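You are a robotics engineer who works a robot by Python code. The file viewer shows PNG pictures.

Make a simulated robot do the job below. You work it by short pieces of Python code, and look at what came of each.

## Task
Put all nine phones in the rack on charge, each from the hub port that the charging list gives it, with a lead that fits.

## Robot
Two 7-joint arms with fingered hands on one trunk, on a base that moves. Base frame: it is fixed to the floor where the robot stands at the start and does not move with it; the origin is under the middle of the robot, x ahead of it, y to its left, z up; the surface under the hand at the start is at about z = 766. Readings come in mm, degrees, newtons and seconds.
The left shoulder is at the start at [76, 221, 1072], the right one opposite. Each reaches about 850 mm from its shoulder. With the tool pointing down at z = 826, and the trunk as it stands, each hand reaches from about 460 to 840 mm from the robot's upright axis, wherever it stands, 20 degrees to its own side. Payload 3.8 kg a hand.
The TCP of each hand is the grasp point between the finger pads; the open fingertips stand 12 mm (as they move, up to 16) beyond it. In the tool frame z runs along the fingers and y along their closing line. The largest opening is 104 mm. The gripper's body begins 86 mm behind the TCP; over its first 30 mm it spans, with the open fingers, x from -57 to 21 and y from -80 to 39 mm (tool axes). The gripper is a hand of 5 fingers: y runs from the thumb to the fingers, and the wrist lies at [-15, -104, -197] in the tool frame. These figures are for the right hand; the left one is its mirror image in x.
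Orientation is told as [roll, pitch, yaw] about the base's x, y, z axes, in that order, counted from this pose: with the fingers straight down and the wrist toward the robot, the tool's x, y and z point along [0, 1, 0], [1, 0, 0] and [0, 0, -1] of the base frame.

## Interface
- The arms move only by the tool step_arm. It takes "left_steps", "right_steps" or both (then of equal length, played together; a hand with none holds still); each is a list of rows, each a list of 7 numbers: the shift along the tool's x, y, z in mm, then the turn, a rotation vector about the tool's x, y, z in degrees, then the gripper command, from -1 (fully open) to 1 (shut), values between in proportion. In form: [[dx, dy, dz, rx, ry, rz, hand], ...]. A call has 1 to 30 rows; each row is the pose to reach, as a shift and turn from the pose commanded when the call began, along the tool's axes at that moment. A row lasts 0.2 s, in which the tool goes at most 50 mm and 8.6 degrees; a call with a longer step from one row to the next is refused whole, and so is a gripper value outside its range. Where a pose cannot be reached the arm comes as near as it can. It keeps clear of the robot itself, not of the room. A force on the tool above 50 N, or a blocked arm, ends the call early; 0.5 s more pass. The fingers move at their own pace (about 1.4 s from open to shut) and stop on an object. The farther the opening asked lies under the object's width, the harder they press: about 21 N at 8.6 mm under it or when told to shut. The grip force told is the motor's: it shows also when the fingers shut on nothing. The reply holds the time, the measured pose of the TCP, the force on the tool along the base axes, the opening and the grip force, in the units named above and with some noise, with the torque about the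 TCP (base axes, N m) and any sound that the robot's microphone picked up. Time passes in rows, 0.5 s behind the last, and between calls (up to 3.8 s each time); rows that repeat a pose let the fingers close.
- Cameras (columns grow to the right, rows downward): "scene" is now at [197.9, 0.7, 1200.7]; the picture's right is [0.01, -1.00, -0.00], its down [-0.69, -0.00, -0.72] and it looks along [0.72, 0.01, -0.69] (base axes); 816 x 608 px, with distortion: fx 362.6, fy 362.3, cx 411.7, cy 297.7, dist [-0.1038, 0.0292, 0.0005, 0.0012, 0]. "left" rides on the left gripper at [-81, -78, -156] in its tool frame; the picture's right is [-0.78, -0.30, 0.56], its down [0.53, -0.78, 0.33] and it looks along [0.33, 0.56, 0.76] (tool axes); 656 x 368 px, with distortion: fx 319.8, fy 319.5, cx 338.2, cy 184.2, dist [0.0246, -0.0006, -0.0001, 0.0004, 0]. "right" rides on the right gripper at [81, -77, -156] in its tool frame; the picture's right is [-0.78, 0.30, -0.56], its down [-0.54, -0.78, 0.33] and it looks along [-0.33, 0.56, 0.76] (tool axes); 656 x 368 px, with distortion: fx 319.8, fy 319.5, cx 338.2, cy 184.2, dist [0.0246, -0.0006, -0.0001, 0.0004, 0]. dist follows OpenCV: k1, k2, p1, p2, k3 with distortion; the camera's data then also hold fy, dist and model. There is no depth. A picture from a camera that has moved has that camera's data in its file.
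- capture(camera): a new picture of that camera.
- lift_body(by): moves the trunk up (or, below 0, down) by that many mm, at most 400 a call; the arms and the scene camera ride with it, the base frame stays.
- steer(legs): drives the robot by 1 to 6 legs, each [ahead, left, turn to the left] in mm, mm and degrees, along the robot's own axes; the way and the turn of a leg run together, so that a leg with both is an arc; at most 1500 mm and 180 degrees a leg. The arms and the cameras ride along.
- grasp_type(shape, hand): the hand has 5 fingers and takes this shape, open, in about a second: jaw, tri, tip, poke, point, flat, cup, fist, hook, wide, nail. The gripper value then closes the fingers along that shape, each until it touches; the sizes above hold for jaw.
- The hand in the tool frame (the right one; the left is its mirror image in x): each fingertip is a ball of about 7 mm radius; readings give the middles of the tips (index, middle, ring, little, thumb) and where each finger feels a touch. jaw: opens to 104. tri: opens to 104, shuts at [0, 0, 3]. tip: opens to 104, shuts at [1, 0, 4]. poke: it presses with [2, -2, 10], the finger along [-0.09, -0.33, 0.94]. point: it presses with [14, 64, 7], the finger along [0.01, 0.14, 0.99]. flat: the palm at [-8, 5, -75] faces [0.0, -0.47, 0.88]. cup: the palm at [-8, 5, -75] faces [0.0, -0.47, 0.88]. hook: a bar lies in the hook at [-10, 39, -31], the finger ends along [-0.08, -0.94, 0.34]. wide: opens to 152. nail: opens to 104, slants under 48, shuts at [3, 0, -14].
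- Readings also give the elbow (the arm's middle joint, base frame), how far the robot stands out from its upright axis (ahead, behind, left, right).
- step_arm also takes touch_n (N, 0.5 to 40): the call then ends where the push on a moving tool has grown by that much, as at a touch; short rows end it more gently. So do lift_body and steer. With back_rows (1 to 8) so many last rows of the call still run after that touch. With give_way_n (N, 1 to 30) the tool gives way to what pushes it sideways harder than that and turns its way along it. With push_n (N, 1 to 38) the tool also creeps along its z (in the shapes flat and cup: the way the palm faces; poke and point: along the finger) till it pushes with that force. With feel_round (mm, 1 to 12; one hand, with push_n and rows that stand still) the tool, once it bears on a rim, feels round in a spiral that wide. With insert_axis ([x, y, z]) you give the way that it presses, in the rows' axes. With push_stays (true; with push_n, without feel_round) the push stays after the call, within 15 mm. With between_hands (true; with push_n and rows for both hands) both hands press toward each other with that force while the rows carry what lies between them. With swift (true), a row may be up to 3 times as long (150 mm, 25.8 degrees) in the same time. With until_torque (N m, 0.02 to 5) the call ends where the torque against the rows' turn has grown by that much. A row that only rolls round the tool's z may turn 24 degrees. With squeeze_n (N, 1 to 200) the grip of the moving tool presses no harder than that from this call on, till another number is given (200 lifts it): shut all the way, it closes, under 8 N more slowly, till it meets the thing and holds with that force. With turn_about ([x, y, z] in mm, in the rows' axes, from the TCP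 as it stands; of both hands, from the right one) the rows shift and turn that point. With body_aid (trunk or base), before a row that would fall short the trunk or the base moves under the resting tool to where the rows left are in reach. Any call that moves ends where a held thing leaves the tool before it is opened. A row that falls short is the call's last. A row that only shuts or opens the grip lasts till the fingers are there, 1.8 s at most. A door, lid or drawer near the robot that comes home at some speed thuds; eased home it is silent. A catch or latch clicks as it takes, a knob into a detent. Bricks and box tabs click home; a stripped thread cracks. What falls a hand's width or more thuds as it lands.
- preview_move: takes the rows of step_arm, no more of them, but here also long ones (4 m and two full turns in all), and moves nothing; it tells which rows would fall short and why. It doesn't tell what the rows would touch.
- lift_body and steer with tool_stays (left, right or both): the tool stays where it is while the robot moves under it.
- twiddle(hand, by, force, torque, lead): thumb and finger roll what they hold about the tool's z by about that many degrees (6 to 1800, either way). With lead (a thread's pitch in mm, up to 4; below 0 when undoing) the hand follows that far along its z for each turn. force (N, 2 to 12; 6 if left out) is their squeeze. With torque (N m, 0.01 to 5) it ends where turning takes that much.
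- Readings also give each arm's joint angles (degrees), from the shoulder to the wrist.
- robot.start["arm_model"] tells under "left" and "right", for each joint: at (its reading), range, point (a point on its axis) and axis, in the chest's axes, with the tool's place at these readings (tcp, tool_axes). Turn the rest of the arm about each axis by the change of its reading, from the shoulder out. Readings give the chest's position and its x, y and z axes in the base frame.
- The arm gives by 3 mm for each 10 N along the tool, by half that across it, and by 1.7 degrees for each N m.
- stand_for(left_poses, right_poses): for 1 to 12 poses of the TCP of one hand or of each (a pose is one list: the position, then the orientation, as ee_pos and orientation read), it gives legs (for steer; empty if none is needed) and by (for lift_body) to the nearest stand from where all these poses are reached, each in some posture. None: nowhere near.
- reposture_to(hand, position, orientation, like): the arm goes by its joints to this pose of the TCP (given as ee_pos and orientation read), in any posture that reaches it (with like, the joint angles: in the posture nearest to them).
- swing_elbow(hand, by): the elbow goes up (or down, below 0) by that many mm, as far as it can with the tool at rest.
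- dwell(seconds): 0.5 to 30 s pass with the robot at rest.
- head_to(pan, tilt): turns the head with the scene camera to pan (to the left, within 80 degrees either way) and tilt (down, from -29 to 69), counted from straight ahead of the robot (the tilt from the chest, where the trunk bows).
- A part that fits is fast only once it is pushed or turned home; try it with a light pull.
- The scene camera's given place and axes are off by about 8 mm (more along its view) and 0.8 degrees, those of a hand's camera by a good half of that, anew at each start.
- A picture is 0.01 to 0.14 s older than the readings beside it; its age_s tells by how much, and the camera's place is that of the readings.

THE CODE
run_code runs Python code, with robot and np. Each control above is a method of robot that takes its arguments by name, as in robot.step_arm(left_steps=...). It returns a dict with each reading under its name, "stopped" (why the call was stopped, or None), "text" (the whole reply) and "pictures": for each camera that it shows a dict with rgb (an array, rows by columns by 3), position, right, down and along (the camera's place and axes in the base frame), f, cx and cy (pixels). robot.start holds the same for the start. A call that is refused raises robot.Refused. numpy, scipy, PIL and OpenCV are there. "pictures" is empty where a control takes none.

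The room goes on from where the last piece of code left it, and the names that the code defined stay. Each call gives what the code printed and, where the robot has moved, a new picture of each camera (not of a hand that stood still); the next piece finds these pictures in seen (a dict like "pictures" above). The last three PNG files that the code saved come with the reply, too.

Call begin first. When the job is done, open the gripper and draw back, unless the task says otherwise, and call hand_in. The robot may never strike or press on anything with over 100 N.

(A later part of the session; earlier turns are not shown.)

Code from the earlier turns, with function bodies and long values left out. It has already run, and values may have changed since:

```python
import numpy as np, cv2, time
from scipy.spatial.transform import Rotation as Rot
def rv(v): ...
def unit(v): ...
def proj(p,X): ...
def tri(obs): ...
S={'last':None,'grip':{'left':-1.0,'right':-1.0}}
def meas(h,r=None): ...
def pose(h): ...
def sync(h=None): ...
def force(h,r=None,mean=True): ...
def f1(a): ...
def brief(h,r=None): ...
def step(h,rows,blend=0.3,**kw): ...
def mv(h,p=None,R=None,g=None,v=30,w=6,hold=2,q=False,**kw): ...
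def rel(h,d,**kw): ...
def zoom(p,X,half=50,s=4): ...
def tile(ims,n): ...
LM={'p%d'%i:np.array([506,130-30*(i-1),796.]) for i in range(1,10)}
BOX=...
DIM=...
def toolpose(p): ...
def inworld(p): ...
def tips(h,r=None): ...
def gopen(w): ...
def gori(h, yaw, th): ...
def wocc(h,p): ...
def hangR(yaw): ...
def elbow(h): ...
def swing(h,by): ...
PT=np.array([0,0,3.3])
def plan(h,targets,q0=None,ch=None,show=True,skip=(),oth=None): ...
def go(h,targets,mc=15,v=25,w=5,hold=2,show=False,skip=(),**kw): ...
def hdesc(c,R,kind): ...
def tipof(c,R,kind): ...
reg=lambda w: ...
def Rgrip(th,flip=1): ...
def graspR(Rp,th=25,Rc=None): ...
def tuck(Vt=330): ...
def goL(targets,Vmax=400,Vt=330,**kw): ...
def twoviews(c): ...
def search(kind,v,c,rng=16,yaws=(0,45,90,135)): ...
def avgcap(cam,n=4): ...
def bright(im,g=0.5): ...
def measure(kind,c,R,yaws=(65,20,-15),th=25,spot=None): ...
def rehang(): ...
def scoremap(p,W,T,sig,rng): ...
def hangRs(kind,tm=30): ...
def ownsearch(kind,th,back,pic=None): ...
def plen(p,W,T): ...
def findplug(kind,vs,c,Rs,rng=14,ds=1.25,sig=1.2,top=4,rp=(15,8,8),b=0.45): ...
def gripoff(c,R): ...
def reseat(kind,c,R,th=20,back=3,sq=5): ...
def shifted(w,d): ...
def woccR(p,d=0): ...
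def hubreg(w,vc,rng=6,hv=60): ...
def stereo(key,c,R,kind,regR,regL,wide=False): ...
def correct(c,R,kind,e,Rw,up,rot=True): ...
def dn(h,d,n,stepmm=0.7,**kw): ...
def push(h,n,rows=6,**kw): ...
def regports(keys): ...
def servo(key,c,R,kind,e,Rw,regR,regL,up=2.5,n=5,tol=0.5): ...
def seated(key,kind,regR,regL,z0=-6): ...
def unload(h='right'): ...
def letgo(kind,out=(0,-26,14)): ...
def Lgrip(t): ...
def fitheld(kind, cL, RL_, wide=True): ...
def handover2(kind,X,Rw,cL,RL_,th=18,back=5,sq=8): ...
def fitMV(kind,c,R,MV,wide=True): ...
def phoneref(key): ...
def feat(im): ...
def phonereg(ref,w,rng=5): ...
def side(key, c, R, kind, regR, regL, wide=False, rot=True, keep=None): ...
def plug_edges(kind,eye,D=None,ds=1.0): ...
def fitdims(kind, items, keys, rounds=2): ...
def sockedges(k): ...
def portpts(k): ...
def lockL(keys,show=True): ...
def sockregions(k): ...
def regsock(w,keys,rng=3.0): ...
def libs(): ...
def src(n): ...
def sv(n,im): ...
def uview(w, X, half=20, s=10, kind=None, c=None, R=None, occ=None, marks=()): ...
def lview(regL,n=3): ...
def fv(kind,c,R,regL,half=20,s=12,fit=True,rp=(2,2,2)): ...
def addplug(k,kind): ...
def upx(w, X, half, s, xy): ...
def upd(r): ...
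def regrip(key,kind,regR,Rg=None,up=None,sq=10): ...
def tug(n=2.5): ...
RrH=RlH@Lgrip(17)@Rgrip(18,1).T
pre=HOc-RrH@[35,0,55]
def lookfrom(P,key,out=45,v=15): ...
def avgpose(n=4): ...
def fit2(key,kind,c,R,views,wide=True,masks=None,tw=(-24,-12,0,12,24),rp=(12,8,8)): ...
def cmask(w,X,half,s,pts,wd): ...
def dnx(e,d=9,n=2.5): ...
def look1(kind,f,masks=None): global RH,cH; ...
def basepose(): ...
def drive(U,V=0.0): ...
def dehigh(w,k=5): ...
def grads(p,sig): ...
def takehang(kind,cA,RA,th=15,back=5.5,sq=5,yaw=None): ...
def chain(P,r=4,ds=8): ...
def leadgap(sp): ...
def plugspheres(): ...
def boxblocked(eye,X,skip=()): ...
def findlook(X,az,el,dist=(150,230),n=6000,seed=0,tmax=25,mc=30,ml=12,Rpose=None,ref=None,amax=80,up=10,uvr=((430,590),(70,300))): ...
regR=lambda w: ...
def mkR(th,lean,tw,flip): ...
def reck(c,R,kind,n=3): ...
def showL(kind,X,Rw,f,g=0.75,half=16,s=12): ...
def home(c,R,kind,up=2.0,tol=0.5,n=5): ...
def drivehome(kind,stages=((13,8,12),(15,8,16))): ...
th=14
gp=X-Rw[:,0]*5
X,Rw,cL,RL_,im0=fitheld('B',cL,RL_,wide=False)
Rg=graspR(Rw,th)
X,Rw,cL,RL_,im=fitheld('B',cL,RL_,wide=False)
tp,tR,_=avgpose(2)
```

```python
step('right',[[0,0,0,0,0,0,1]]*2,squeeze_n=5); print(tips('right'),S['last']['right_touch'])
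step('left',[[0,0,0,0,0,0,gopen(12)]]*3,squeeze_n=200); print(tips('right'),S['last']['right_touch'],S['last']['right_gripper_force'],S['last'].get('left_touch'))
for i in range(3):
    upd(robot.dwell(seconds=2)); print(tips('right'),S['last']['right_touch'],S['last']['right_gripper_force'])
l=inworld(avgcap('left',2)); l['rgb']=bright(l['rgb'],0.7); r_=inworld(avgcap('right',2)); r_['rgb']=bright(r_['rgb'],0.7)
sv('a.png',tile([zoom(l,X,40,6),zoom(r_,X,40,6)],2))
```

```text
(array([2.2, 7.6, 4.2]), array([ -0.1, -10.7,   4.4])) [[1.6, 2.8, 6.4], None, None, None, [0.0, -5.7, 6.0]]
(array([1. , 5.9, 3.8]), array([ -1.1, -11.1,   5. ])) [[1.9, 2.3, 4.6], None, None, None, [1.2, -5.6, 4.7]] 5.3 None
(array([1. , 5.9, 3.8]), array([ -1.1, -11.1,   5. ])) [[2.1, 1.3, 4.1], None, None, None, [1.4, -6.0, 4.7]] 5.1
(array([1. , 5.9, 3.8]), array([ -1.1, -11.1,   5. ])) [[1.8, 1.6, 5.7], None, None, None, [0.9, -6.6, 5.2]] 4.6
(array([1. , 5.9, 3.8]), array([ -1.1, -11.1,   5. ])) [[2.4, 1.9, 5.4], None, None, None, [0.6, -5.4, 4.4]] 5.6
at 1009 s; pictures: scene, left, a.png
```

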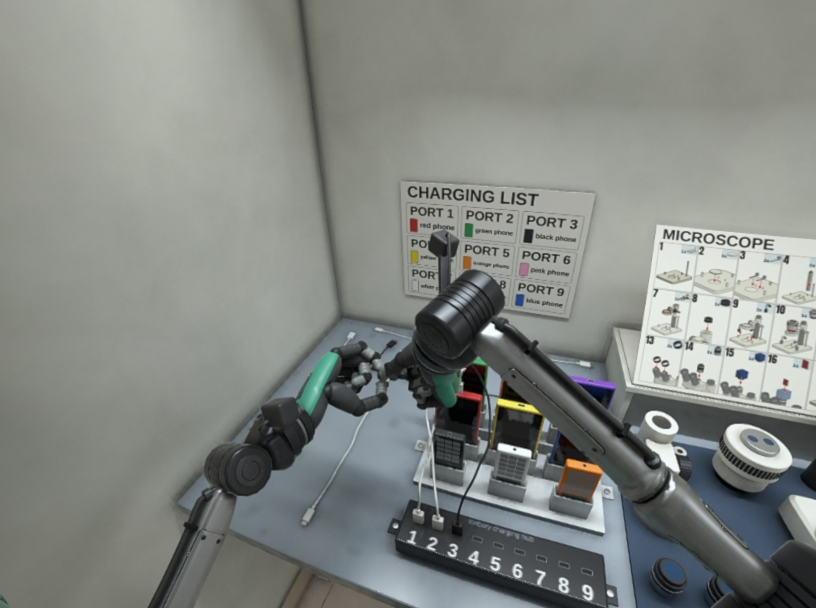

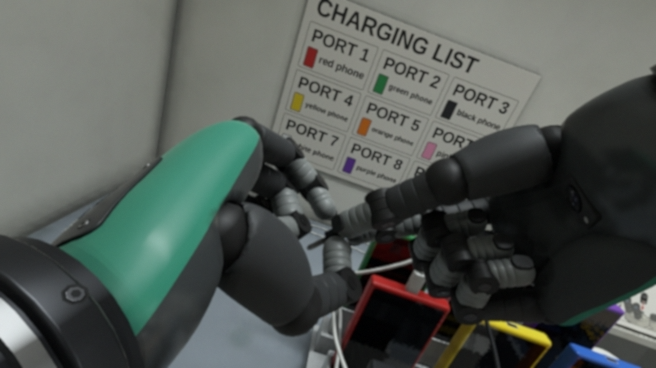

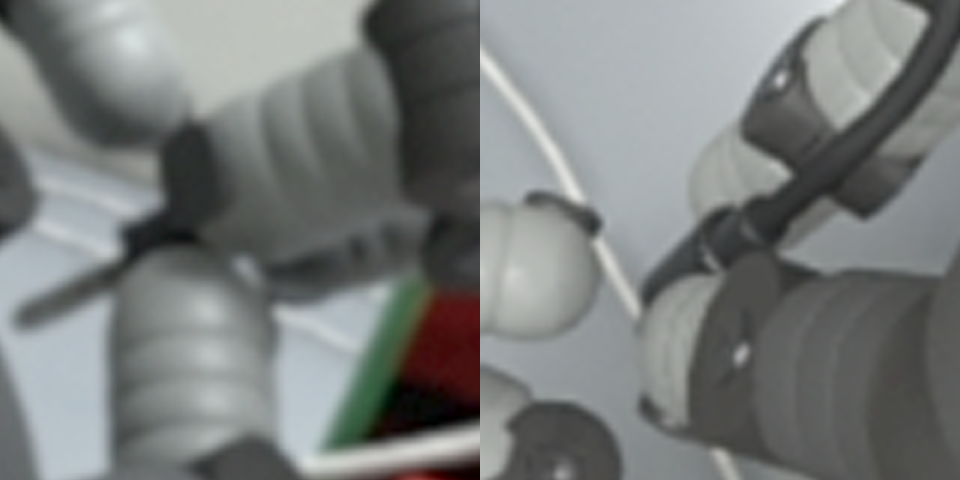

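```python
cH,RH=np.array([0,-2,10.5]),Rgrip(15)
step('left',[[0,0,0,0,0,0,gopen(27)]]*3,squeeze_n=200)
rel('left',Rw[:,0]*30,v=6,q=True); rel('left',Rw[:,0]*50,v=15,q=True); print(tips('right'),S['last']['right_touch'])
key='black'; T=LM[key]; print(T); kind='B'
def insB(RH,yaw):
    R=gori('right',yaw,-15); return Rot.align_vectors([[0,0,-1.]],[R@RH[:,0]])[0].as_matrix()@R
Ri=insB(RH,-28); tip=tipof(cH,RH,'B')
BOX['pl_red']=(BOX['pl_red'][0],BOX['pl_red'][1]+[0,0,0])
go('right',[([585,130,1020],Ri),(T+[0,0,45]-Ri@tip,Ri),(T+[0,0,10]-Ri@tip,Ri)],v=12,hold=3,show=True)
plan('right',[(T+[0,0,-13]-Ri@tip,Ri)])
resA=findlook(T+[0,0,8],(90,115),(10,28),dist=(130,200),tmax=15)
resB=findlook(T+[0,0,8],(150,175),(10,28),dist=(130,200),tmax=15)
```

```text
(array([1. , 5.9, 3.8]), array([ -1.1, -11.1,   5. ])) [[1.9, 2.0, 5.3], None, None, None, [1.0, -5.7, 5.0]]
[609.  105.  885.6]
[585.0 130.0 1020.0] q [  78    0  -73   92   32 -106  108] e0/0 el [ 416 -194 1122] index-pl_red:69 curl-pl_red:83 index-red:87 
[609.5 101.7 963.7] q [ 74   6 -77  92  29 -99 107] e0/0 el [ 410 -223 1098] index-pl_red:31 index-red:49 curl-pl_red:57 
[609.5 101.7 928.7] q [ 71   6 -79  91  26 -95 109] e0/0 el [ 404 -225 1084] index-pl_red:20 index-red:21 curl-pl_red:40 
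[609.5 101.7 905.7] q [ 75   7 -87  89  30 -91 114] e0/0 el [ 410 -228 1099] index-red:10 index-pl_red:19 curl-red:25 
100 [635.4 201.4 825.0] [-61.4 4.2 21.1] [  1  25  -1  96  66 -36  28] uv [579. 276.] d 198 az 115 el 25 arm 106 lead 43
101 [686.0 181.7 849.8] [-62.8 -15.6 9.0] [ 16  30 -13  79 109 -32 -22] uv [577. 298.] d 183 az 109 el 23 arm 111 lead 25
104 [676.4 201.0 862.8] [-57.0 -21.0 8.3] [ 12  34 -11  86 107 -28 -23] uv [579. 276.] d 198 az 115 el 25 arm 106 lead 32
107 [667.3 189.8 826.0] [-61.8 -4.0 4.5] [ 19  35 -19  76 107 -37  -9] uv [587. 260.] d 195 az 103 el 22 arm 123 lead 41
107 [645.4 185.8 808.5] [-55.2 -14.6 -4.0] [ 15  32 -13  75 109 -43 -29] uv [552. 140.] d 192 az 114 el 14 arm 133 lead 53
79 [640.4 205.3 809.6] [-31.7 -27.3 19.6] [ -5   7   2 104  22 -24  15] uv [576.  72.] d 137 az 153 el 15 arm 60 lead 51
82 [643.8 206.8 837.2] [-31.7 -37.1 24.9] [ -7  -2   4 107  15 -15   9] uv [554. 123.] d 137 az 162 el 14 arm 60 lead 41
83 [640.2 204.0 844.5] [-42.4 -32.7 27.9] [ -8   5   3 107  28 -15  12] uv [563. 178.] d 155 az 154 el 19 arm 70 lead 37
85 [649.7 209.9 865.8] [-45.3 -34.6 37.1] [ -7  -6   6 108  17 -14  14] uv [582. 254.] d 146 az 158 el 26 arm 52 lead 30
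85 [625.2 212.0 822.5] [-28.2 -26.8 30.3] [ -8 -11   6 112  -3 -28  20] uv [577. 109.] d 131 az 165 el 22 arm 42 lead 46
at 1019 s; pictures: scene, right, left
```

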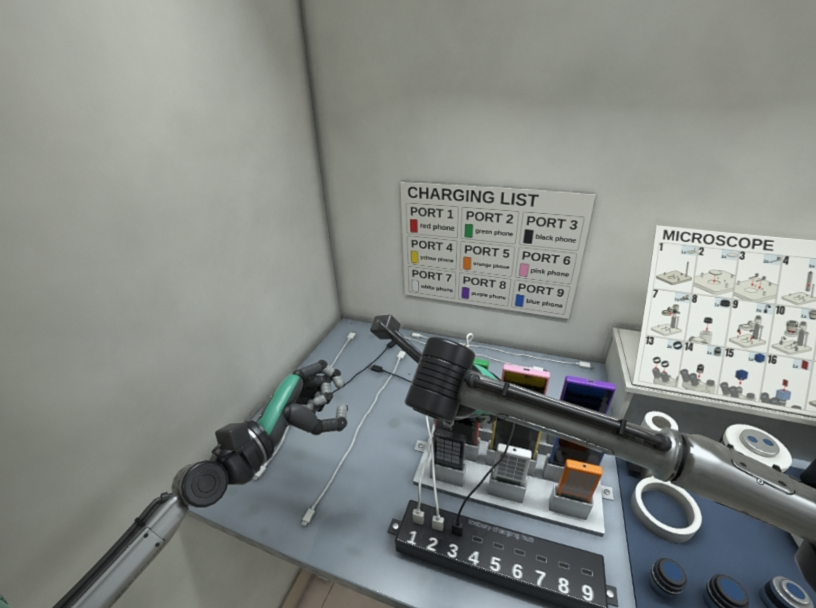

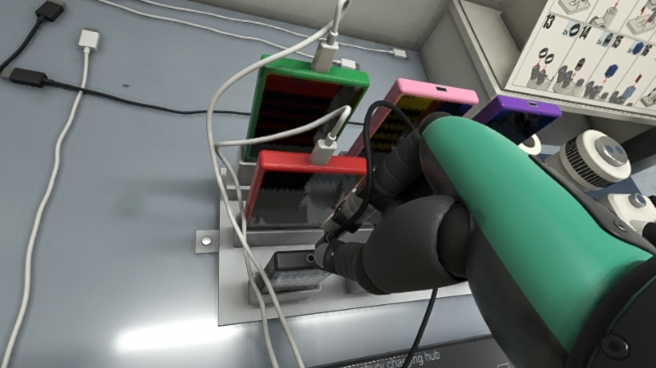

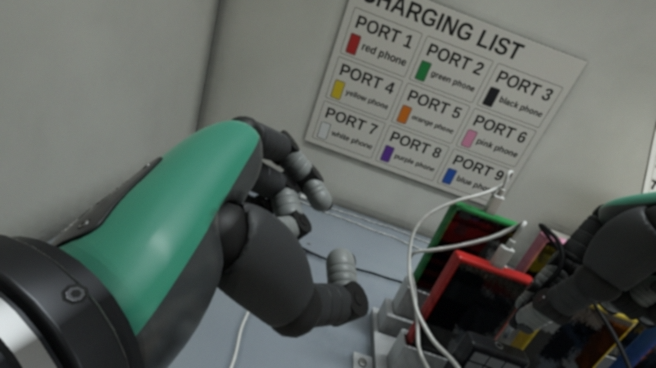

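```python
PB=(resB[3][1],resB[3][2]); PA=(resA[1][1],resA[1][2])
fA,wA=lookfrom(PA,key)
fB,wB=lookfrom(PB,key)
c_,R_,e,Rw,im=fit2(key,'B',cH,RH,[wA,wB])
sv('a.png',im)
```

```text
left lock [-0.2 -0.3 0.5] 0.73
left lock [0.5 1.8 -0.4] 0.69
tip-socket [1.8 -1.6 8.4] tilt [3.0 -4.8] yaw -28.5 | sc 1.13 [0.9 1.1] seen-reck [0.3 -0.0 -1.2] | c [-0.2 -1.8 11.7]  theta 17.7 lean 4.8 twist 1.6 F [0.2 -0.2 -0.1]
at 1029 s; pictures: scene, left, a.png
```

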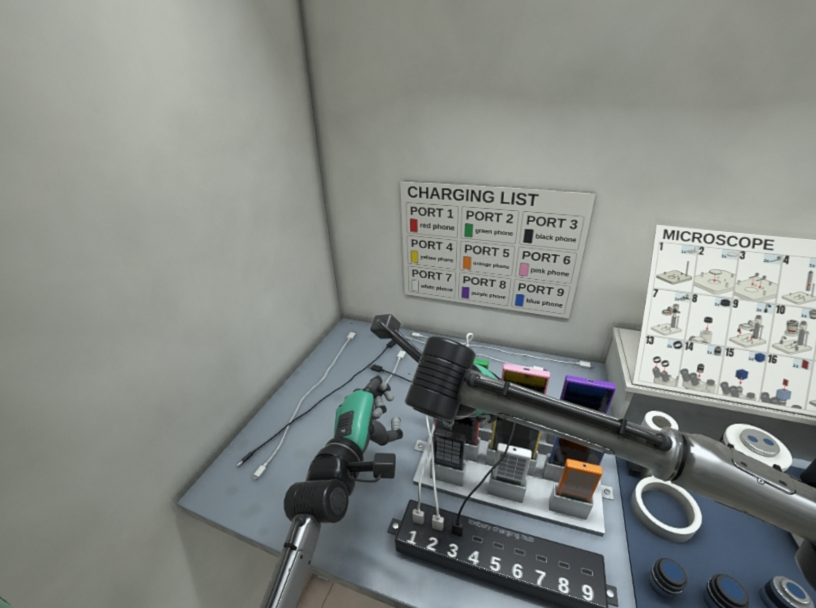

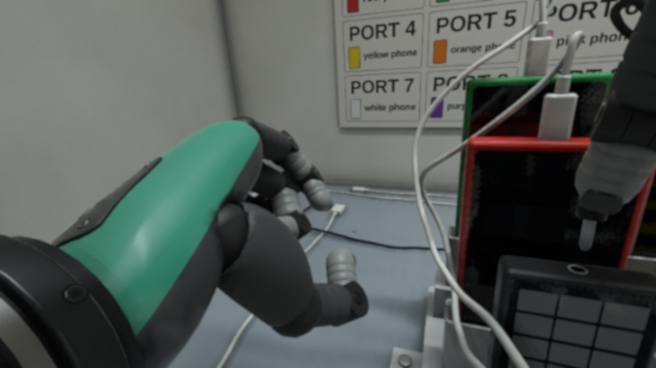

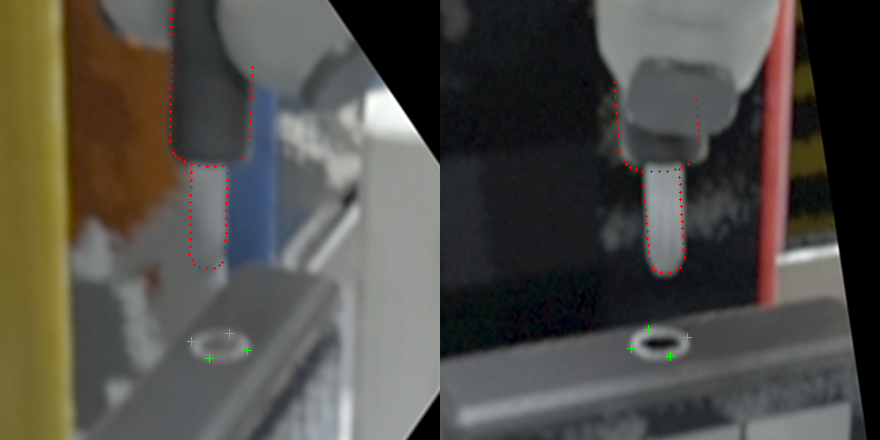

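```python
open('lib42.py','w').write('''
def fitB(key,c,R,views,masks=None,rng=3.5):
    T=LM[key]; tp,tR,r=avgpose(); occ=wocc('right',r); c0=tp+tR@c; Rw=tR@R; F=[]; ims=[]
    for i,w in enumerate(views):
        o=occ if not masks or masks[i] is None else np.vstack([occ,masks[i]]); u=unit(c0-w['position'])
        X,Ri,sc,cs,e=findplug('B',[(w,o)],c0,[rv(u*a)@Rw for a in(-6,-3,0,3,6)],rng=rng,ds=0.7,top=2,rp=(3,6,6)); F.append((X,Ri)); ims.append(uview(w,T+[0,0,14],22,10,'B',X,Ri,o,portpts(key)))
    N=[unit(np.cross(X-w['position'],Ri[:,0])) for (X,Ri),w in zip(F,views)]; a0=Rw[:,0]
    if len(views)>1:
        a=unit(np.cross(*N)); a*=np.sign(a@a0); tip,e=tri([(w,proj(w,tipof(X,Ri,'B'))) for (X,Ri),w in zip(F,views)])
    else:
        a=unit(a0-N[0]*(a0@N[0])); tip=tipof(*F[0],'B'); u=unit(tip-views[0]['position']); tip=tip+u*((tipof(c0,Rw,'B')-tip)@u); e=[0]
    Rn=Rot.align_vectors([a],[a0])[0].as_matrix()@Rw; X=tip-a*(DIM['B']['L']/2+DIM['B']['sl']); cc,RR=tR.T@(X-tp),tR.T@Rn
    print('tip-socket',f1(tip-T),'tilt',f1(np.degrees(a[:2])),f1(e),'seen-reck',f1(tip-tipof(c0,Rw,'B')),'|',hdesc(cc,RR,'B'),'F',f1(force('right')))
    return cc,RR,tip-T,Rn,tile(ims,len(ims))
''')
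exec(open('lib42.py').read())
DIM['B'].update(sw=3.9,sh=3.9,W=8.0,H=8.0)
S['deh']=0
c_,R_,e,Rw,im=fitB(key,cH,RH,[wA,wB])
sv('a.png',im)
```

```text
tip-socket [2.1 -1.6 7.6] tilt [3.2 -3.7] [0.4 0.5] seen-reck [1.8 -1.9 -1.9] | c [-0.7 -1.3 12.4] tip [-7.3 0.4 34.4] theta 16.7 lean 4.4 twist 0.1 F [0.2 -0.2 -0.1]
at 1029 s; pictures: a.png
```

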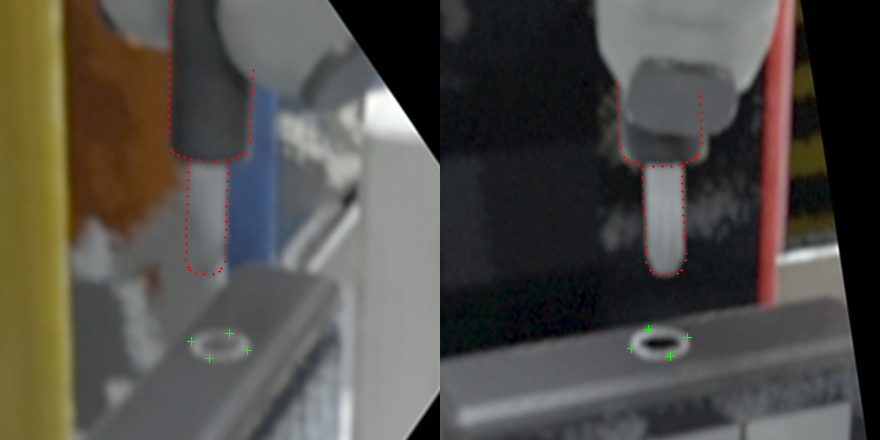

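```python
cH,RH=c_,R_
Rw=Rot.align_vectors([unit(Rw[:,0]*0.8+[0,0,-0.2])],[Rw[:,0]])[0].as_matrix()@Rw
correct(cH,RH,'B',e,Rw,3)
wB=lview(fB,4); fA,wA=lookfrom(PA,key)
c_,R_,e,Rw,im=fitB(key,cH,RH,[wA,wB])
sv('a.png',im)
```

```text
left lock [-0.0 -0.3 0.6] 0.75
tip-socket [0.9 0.4 3.1] tilt [0.9 -1.7] [1.5 1.9] seen-reck [0.6 0.6 0.3] | c [0.5 -1.3 12.5] tip [-6.4 0.7 34.3] theta 17.5 lean 5.0 twist 0.1 F [0.3 0.2 -0.4]
at 1038 s; pictures: scene, right, left, a.png
```

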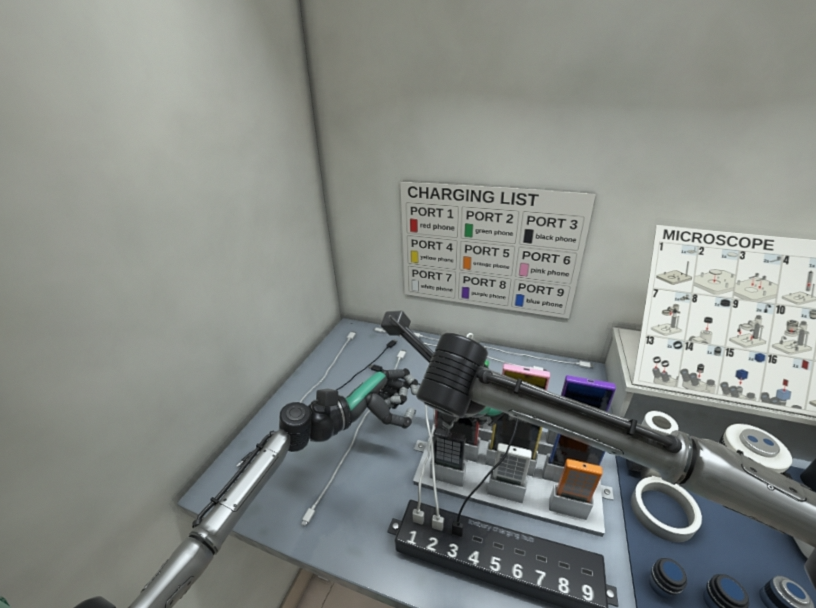

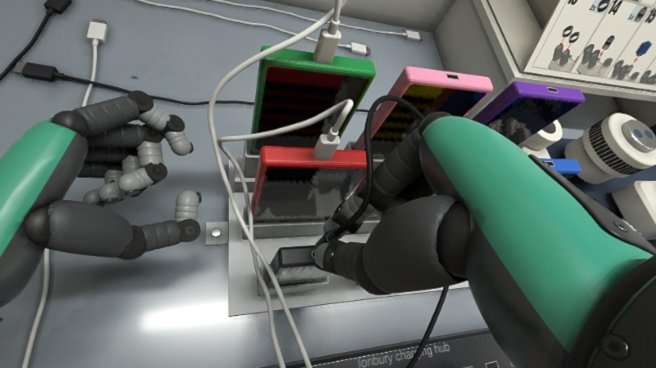

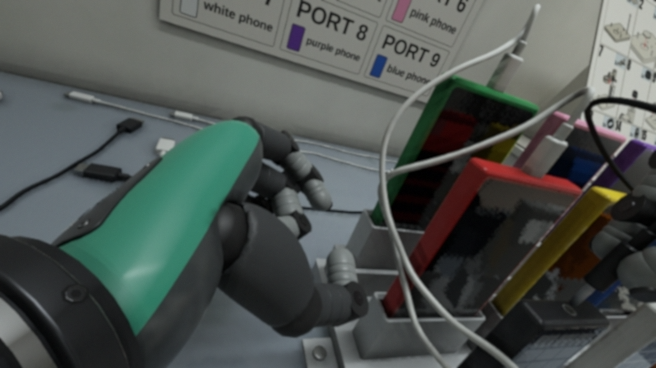

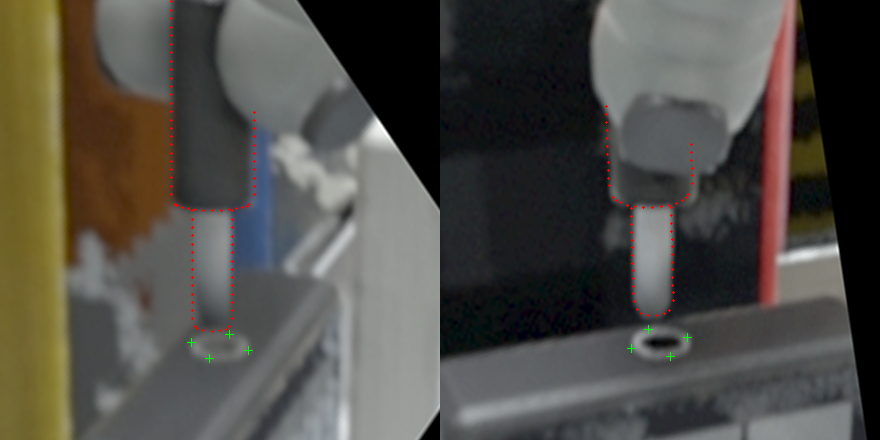

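```python
cH,RH=c_,R_
correct(cH,RH,'B',e,Rw,1.8,rot=False)
wA=lview(fA,3); c_,R_,e,Rw,i0=fitB(key,cH,RH,[wA],rng=2.1)
z0=meas('right')[0][2]; dnx(e*0.7,14,2.0); brief('right'); print('went',z0-meas('right')[0][2])
wA=lview(fA,3); c_,R_,e,Rw,i1=fitB(key,cH,RH,[wA],rng=2.1)
sv('a.png',tile([i0,i1,uview(wA,T+[0,0,8],11,20)],3))
```

```text
tip-socket [-0.2 0.2 2.5] tilt [0.5 -1.9] [0.0] seen-reck [-0.7 -0.6 0.7] | c [-0.0 -1.6 11.6] tip [-7.0 0.3 33.5] theta 17.8 lean 4.8 twist 0.2 F [-0.2 -0.1 -0.2]
R p [610.2 101.0 915.5] o [16.4 3.5 -27.8] F [-0.9 0.2 0.1] gap 0.1 gf 4.8 {'right_touch': [[2.4, 2.0, 4.7], None, None, None, [0.7, -6.5, 4.2]], "right joints allow a turn about the tool's z of": [90.0, -80.0], 'stopped in row 14 (right hand)': "the force on the tool changed by as much as was asked; the commanded pose now lies on the row's line, as far along as the tool got"} STOP stopped in row 14 (right hand): the force on the tool changed by as much as was asked; the commanded pose now lies on the row's line, as far along as the tool got
went 6.399999999999977
tip-socket [1.4 -1.1 -2.5] tilt [0.3 -1.9] [0.0] seen-reck [-0.3 -1.0 1.7] | c [0.2 -1.1 10.6] tip [-6.9 0.8 32.4] theta 17.9 lean 4.6 twist 0.2 F [-0.9 0.2 0.1]
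at 1043 s; pictures: scene, right, a.png
```

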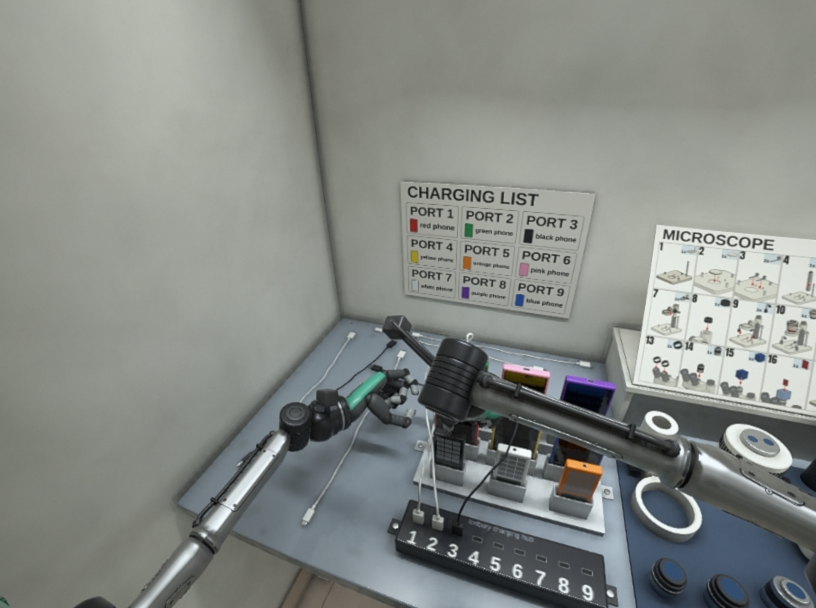

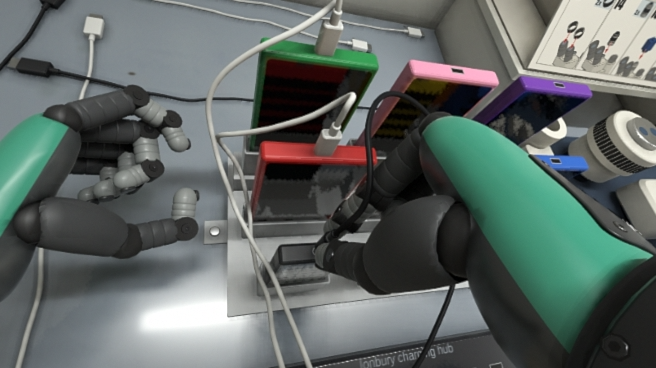

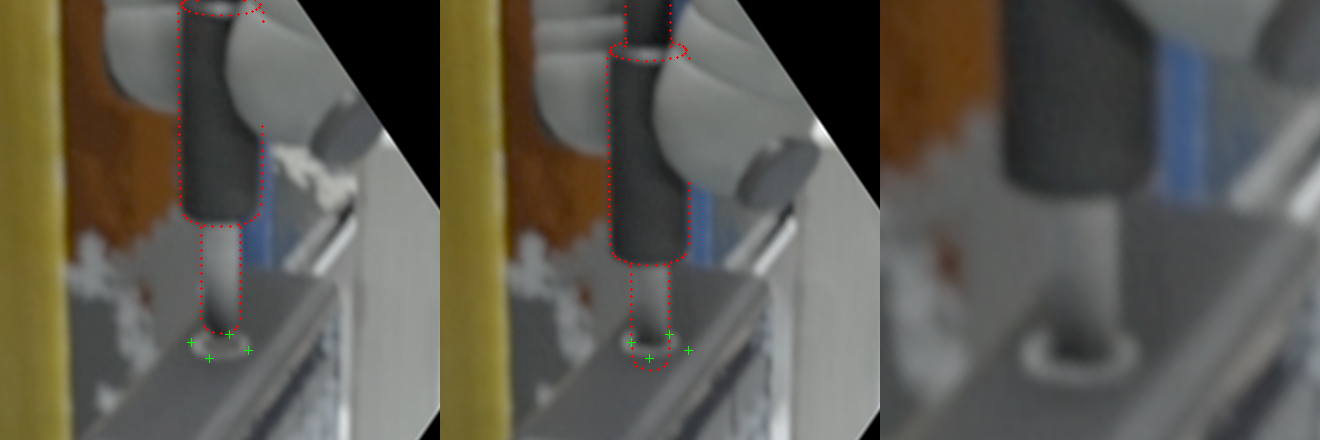

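```python
rel('right',[-0.8,0.3,0],v=1,q=True,hold=0)
r=push('right',6,8,squeeze_n=8); brief('right'); print(tips('right'))
wA=lview(fA,3); c_,R_,e,Rw,i1=fitB(key,c_,R_,[wA],rng=2.1)
sv('a.png',tile([i1,uview(wA,T+[0,0,8],11,20)],2))
```

```text
R p [609.7 100.8 911.3] o [16.6 3.4 -27.7] F [-0.1 -0.0 3.1] gap 0.1 gf 8.0 {'right_touch': [[0.7, 1.3, 5.3], None, None, None, [0.2, -7.1, 4.9]], "right joints allow a turn about the tool's z of": [90.0, -80.0]} 
(array([0.6, 4.8, 3.2]), array([ -1.8, -11.6,   3.8]))
tip-socket [0.8 -0.8 -6.4] tilt [1.5 -1.4] [0.0] seen-reck [0.4 -0.1 0.4] | c [0.1 -1.1 10.1] tip [-6.7 1.1 32.0] theta 17.1 lean 5.4 twist 0.1 F [-0.1 -0.0 3.1]
at 1045 s; pictures: scene, right, a.png
```

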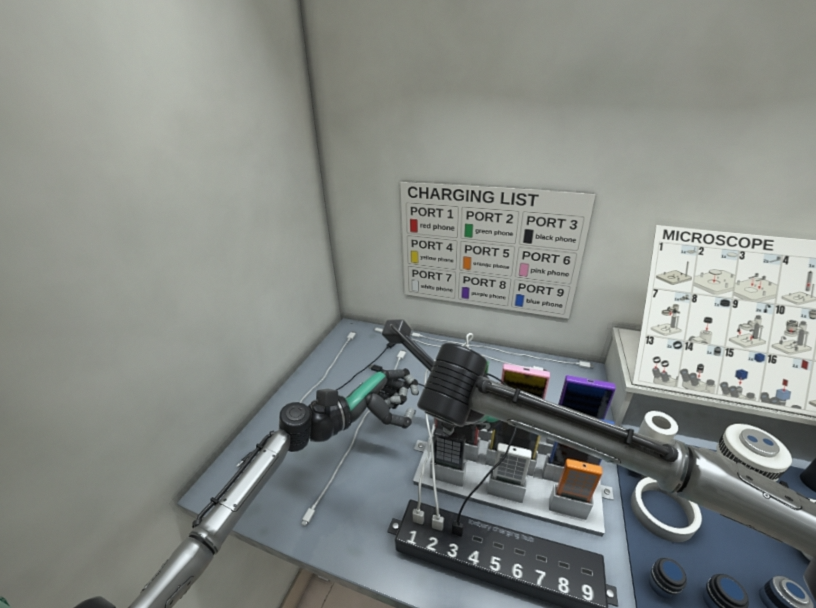

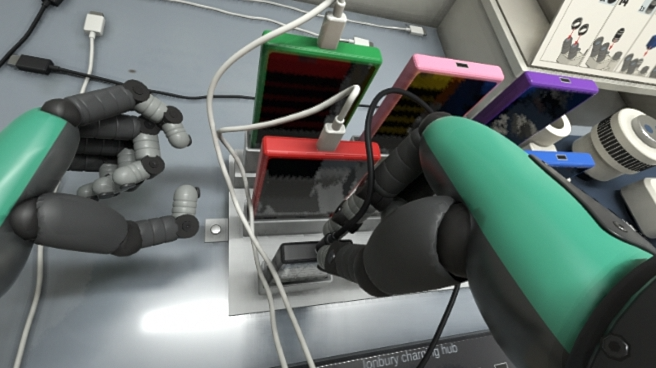

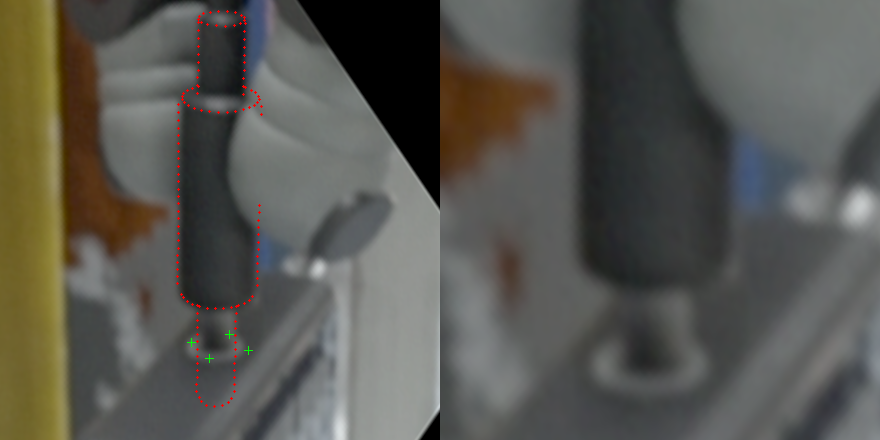

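```python
ok=drivehome('B',((10,8,10),(13,8,13),(15,6,16))); print(ok)
wA=lview(fA,3); c_,R_,e,Rw,i1=fitB(key,c_,R_,[wA],rng=2.8)
sv('a.png',tile([i1,uview(wA,T+[0,0,8],11,20)],2))
```

```text
F [0.0 -0.4 8.0] z 908.0 tips [2.0 5.2 5.0] [-3.0 -11.3 3.9]
F [0.3 -3.3 6.8] z 898.6 tips [1.3 2.1 3.6] [-4.0 -2.2 2.1]
fingers skewed
False
tip-socket [-0.8 -4.2 -18.2] tilt [-6.8 -5.1] [0.0] seen-reck [-1.8 -1.5 1.6] | c [1.2 0.4 9.0] tip [-8.3 0.2 29.9] theta 24.3 lean -0.5 twist 0.4 F [0.3 -3.3 6.8]
at 1049 s; pictures: scene, right, a.png
```

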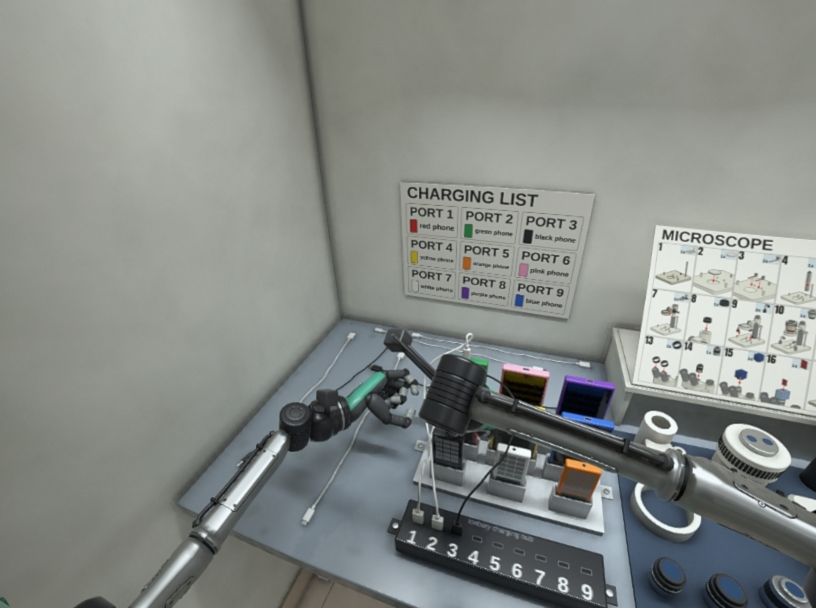

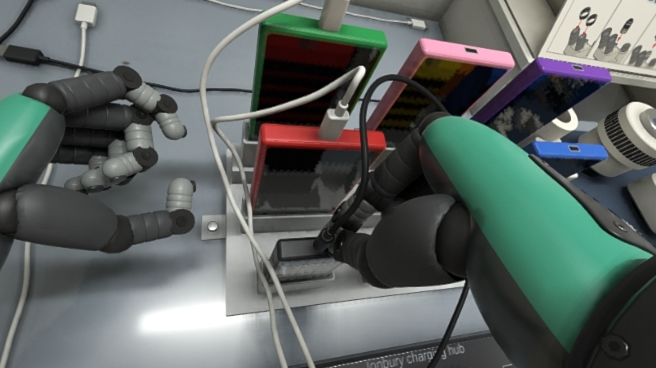

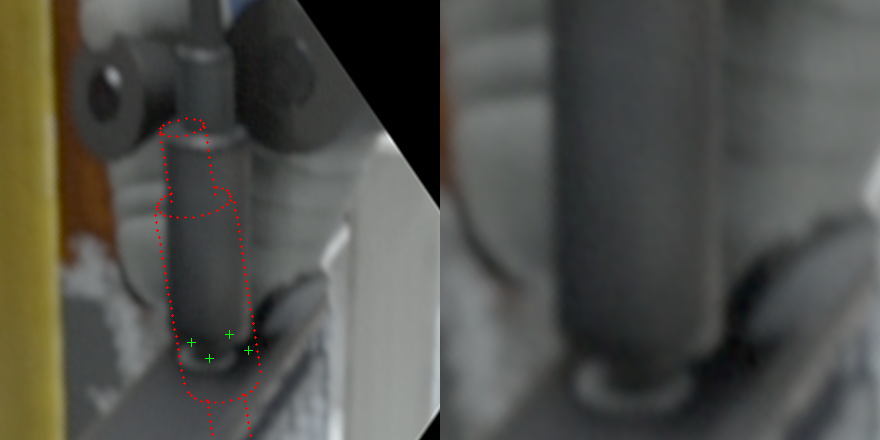

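```python
unload(); rel('right',[0,0,4],v=3,q=True,hold=0)
rel('right',-pose('right')[1][:,0]*10,v=4,q=True,hold=0)
step('right',[[0,0,0,0,0,0,gopen(22)]]*3,squeeze_n=200)
rel('right',[0,0,10],v=4,q=True); brief('right')
fA,_=lockL([key]) if False else (fA,None)
wA=lview(fA,4); r_=avgcap('right',3); wr=inworld(r_); wr['rgb']=bright(wr['rgb'],0.6)
S['deh']=0
c0=T+[0,0,13]
X,Rw,sc,cs,e=findplug('B',[(wA,None),(wr,wocc('right',r_))],c0,[hangR(0)],rng=3.5,ds=0.7,top=1,rp=(3,4,4)); print(f1(X-T),f1(np.degrees(Rw[:2,0])),sc,e)
sv('a.png',tile([uview(wA,T+[0,0,12],22,10,'B',cs[0],Rw,None,portpts(key)),uview(wA,T+[0,0,4],11,20),uview(wr,T+[0,0,12],22,10,'B',cs[1],Rw,wocc('right',r_))],3))
```

```text
R p [604.2 94.0 908.8] o [16.5 3.5 -27.7] F [-0.0 0.1 0.2] gap 19.3 gf 0.1 {"right joints allow a turn about the tool's z of": [100.0, -80.0]} 
[-0.2 0.5 14.1] [0.3 1.2] 1.1374066609973053 [0.2537723677776294, 0.1407737535255714]
at 1056 s; pictures: scene, right, a.png
```

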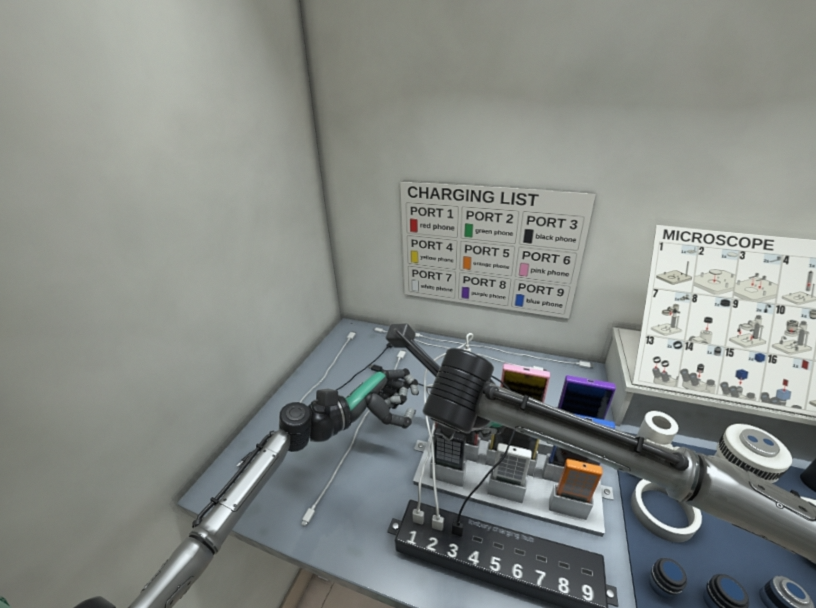

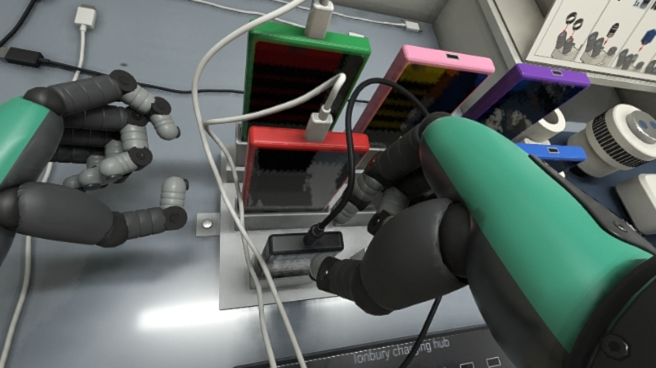

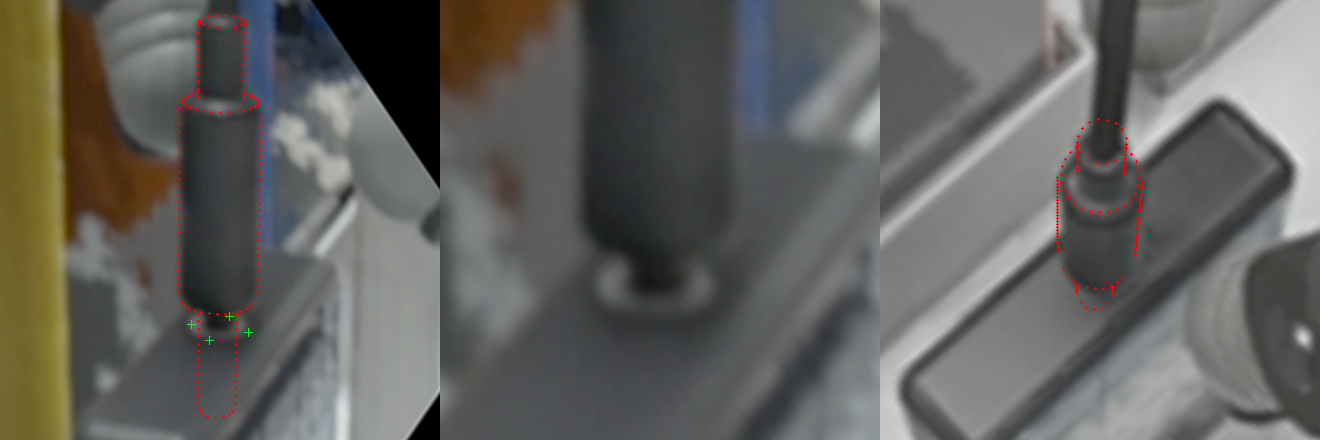

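```python
def seeB(X,Rw,f):
    w=lview(f,3); r_=avgcap('right',3); wr=inworld(r_); wr['rgb']=bright(wr['rgb'],0.6); occ=wocc('right',r_); tp,tR=toolpose(r_)
    X,Rw,sc,cs,e=findplug('B',[(w,occ),(wr,occ)],X,[Rw],rng=2.8,ds=0.7,top=1,rp=(3,3,3))
    u=unit(cs[1]-wr['position']); Xr=cs[1]+u*((X-cs[1])@u)
    return X,Rw,tR.T@(Xr-tp),tR.T@Rw,tile([uview(w,T+[0,0,12],22,10,'B',cs[0],Rw,occ,portpts(key)),uview(wr,T+[0,0,12],22,10,'B',cs[1],Rw,occ)],2)
Rg=gori('right',-28,-6); PG=np.array([0,-1.0,3.8]); back=5.5
gp=X+[0,0,back]
print(plan('right',[(gp-Rg@PG-Rg@[10,0,3],Rg),(gp-Rg@PG,Rg),(gp-Rg@PG-[0,0,6],Rg)]))
mv('right',gp-Rg@PG-Rg@[10,0,3],Rg,g=gopen(20),v=4,w=2,hold=1,q=True)
mv('right',gp-Rg@PG,Rg,v=3,hold=3,q=True)
for it in range(4):
    X,Rw,ct,Rt,im=seeB(X,Rw,fA); off=ct-Rt[:,0]*back-PG; print('off in tool',f1(off),tips('right'))
    if abs(off[0])<0.5 and abs(off[1])<1.2 and abs(off[2])<1.5: break
    rel('right',pose('right')[1]@off,v=2,hold=3,q=True)
sv('a.png',im)
```

```text
[604.7 95.6 910.9] q [ 77   3 -85  84  34 -97 107] e0/0 el [ 412 -205 1106] index-red:15 index-pl_red:22 index-yellow:25 
[609.5 104.7 909.0] q [ 77   0 -86  81  34 -97 107] e0/0 el [ 412 -195 1107] index-red:11 index-pl_red:12 curl-red:27 
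[609.5 104.7 903.0] q [ 76   0 -86  81  34 -96 107] e0/0 el [ 411 -194 1104] index-red:7 index-pl_red:12 curl-red:23 
(True, 7, array([ 76.14,   0.41, -86.01,  80.52,  33.58, -95.95, 106.88]))
off in tool [-0.6 -1.0 -1.2] (array([ 0. , 17.2,  3.2]), array([ -0.3, -18.2,   3.8]))
off in tool [-0.4 0.1 0.7] (array([ 0. , 17.2,  3.2]), array([ -0.3, -18.2,   3.8]))
at 1059 s; pictures: scene, right, a.png
```

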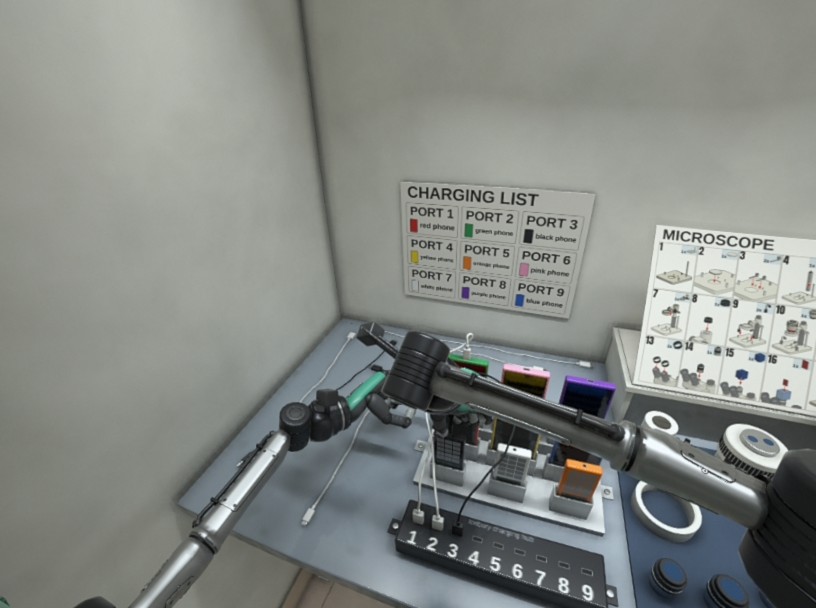

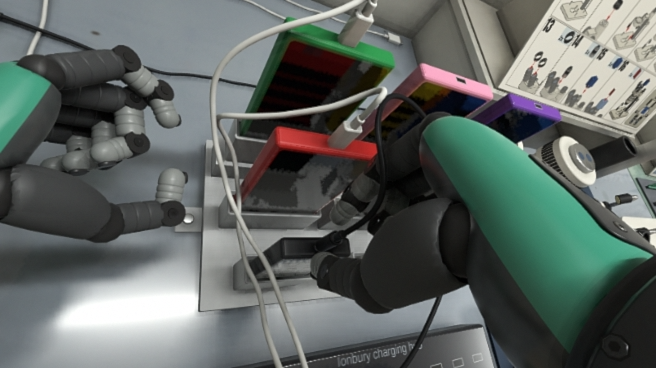

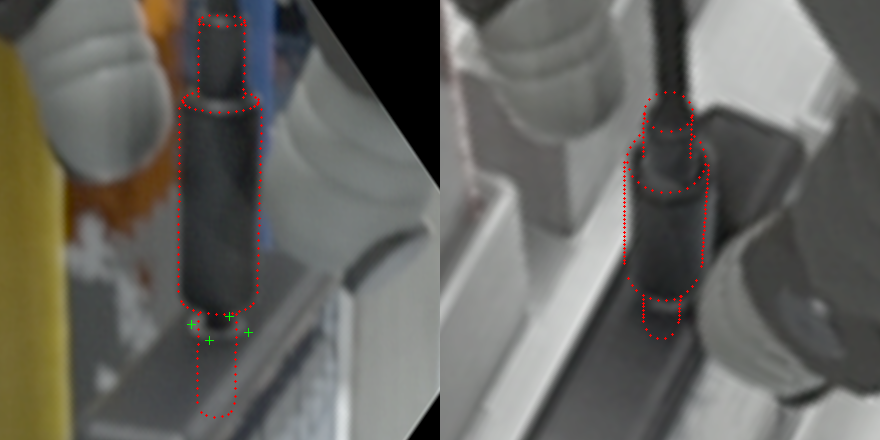

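```python
step('right',[[0,0,0,0,0,0,1]]*3,squeeze_n=9); brief('right'); i_,t_=tips('right'); print(i_,t_)
def jab(d=9,n=15,sq=13,k=3,hold=1):
    p,R=pose('right'); rows=[list(R.T@np.array([0,0,-d*(i+1)/k]))+[0,0,0,1] for i in range(k)]; rows+=[rows[-1]]*hold
    r=step('right',rows,touch_n=n,squeeze_n=sq); print('jab F',f1(force('right')),'z %.1f'%meas('right')[0][2],'tips',f1(tips('right')[0]),f1(tips('right')[1]),S['last'].get('right_touch'),'STOP' if r['stopped'] else ''); return r
if abs(i_[0]-t_[0])<3: jab(9.5)
wA=lview(fA,3); sv('a.png',tile([uview(wA,T+[0,0,12],22,10),uview(wA,T+[0,0,4],11,20)],2))
```

```text
R p [608.0 104.5 910.2] o [6.0 0.3 -28.1] F [-0.0 0.2 0.1] gap 0.0 gf 8.6 {'right_touch': [[0.9, 4.8, 4.8], None, None, None, [-0.3, -3.8, 3.8]], "right joints allow a turn about the tool's z of": [50.0, -170.0]} 
[ 1.3 10.2  4.9] [ 0.1 -8.9  3. ]
   HEARD 1062.3 snap
jab F [-0.4 1.1 9.0] z 904.8 tips [3.9 8.4 4.5] [-5.1 -5.6 3.0] [[1.7, 3.7, 3.4], None, None, None, [-3.1, -1.6, 2.8]]
at 1062 s; pictures: scene, right, a.png
```

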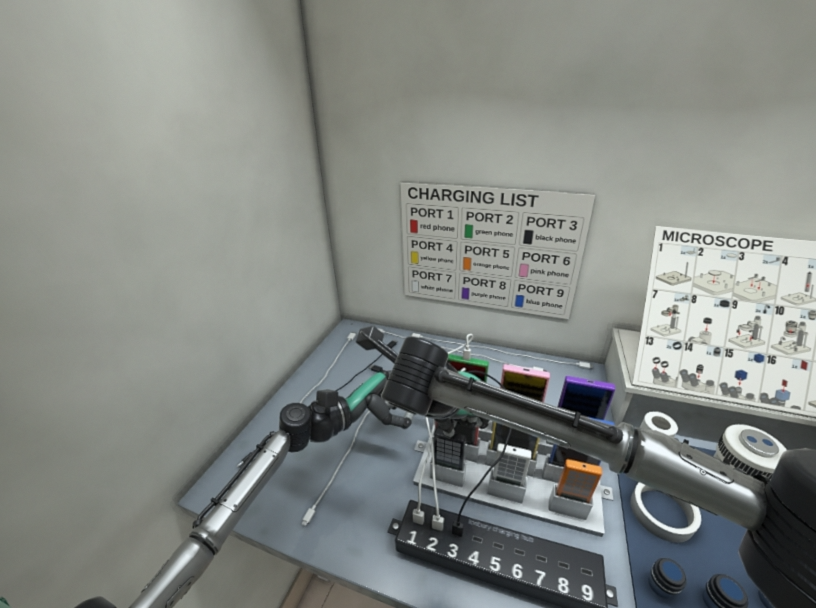

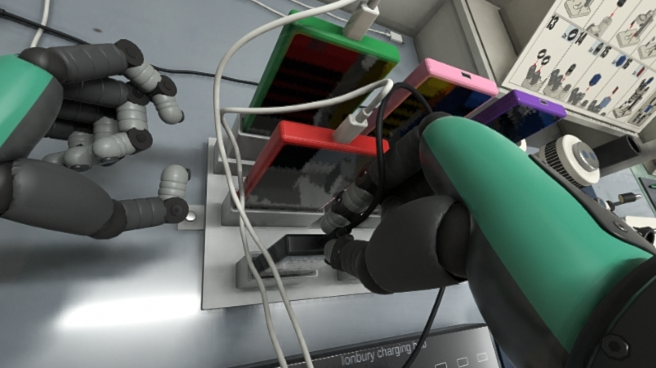

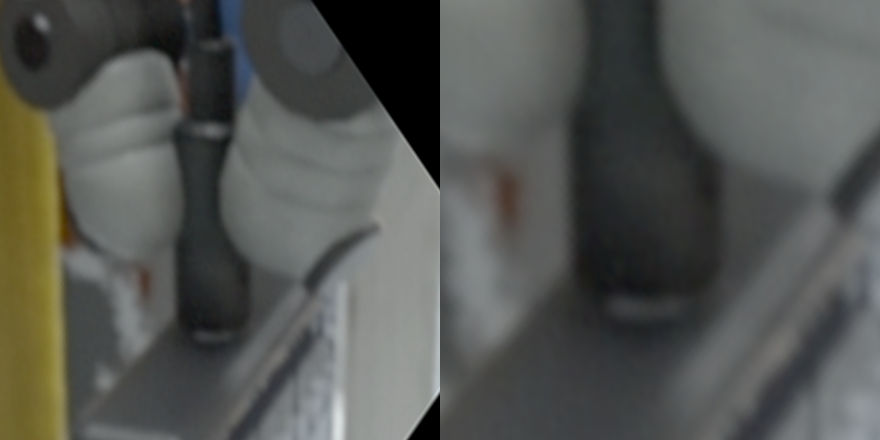

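```python
p,R=pose('right'); step('right',[list(R.T@np.array([0,0,3.]))+[0,0,0,gopen(20)]]*3,squeeze_n=200); sync('right')
rel('right',[0,0,3],v=3,q=True,hold=0); rel('right',-pose('right')[1][:,0]*16+[0,0,8],v=5,q=True); brief('right')
wA=lview(fA,4); r_=avgcap('right',3); wr=inworld(r_); wr['rgb']=bright(wr['rgb'],0.6)
X,Rw,sc,cs,e=findplug('B',[(wA,None),(wr,wocc('right',r_))],T+[0,0,11],[hangR(0)],rng=2.8,ds=0.7,top=1,rp=(3,4,4)); print(f1(X-T),f1(np.degrees(Rw[:2,0])),sc,e)
sv('a.png',tile([uview(wA,T+[0,0,12],22,10,'B',cs[0],Rw,None,portpts(key)),uview(wA,T+[0,0,4],11,20),uview(wr,T+[0,0,12],22,10)],3))
```

```text
R p [600.2 90.8 913.8] o [6.1 0.1 -28.1] F [0.2 -0.1 0.2] gap 21.2 gf 0.0 {"right joints allow a turn about the tool's z of": [70.0, -180.0]} 
[1.3 -3.1 9.0] [-0.4 2.2] 1.0845724026250332 [0.6698095386678958, 0.37035319262240785]
at 1065 s; pictures: scene, right, a.png
```

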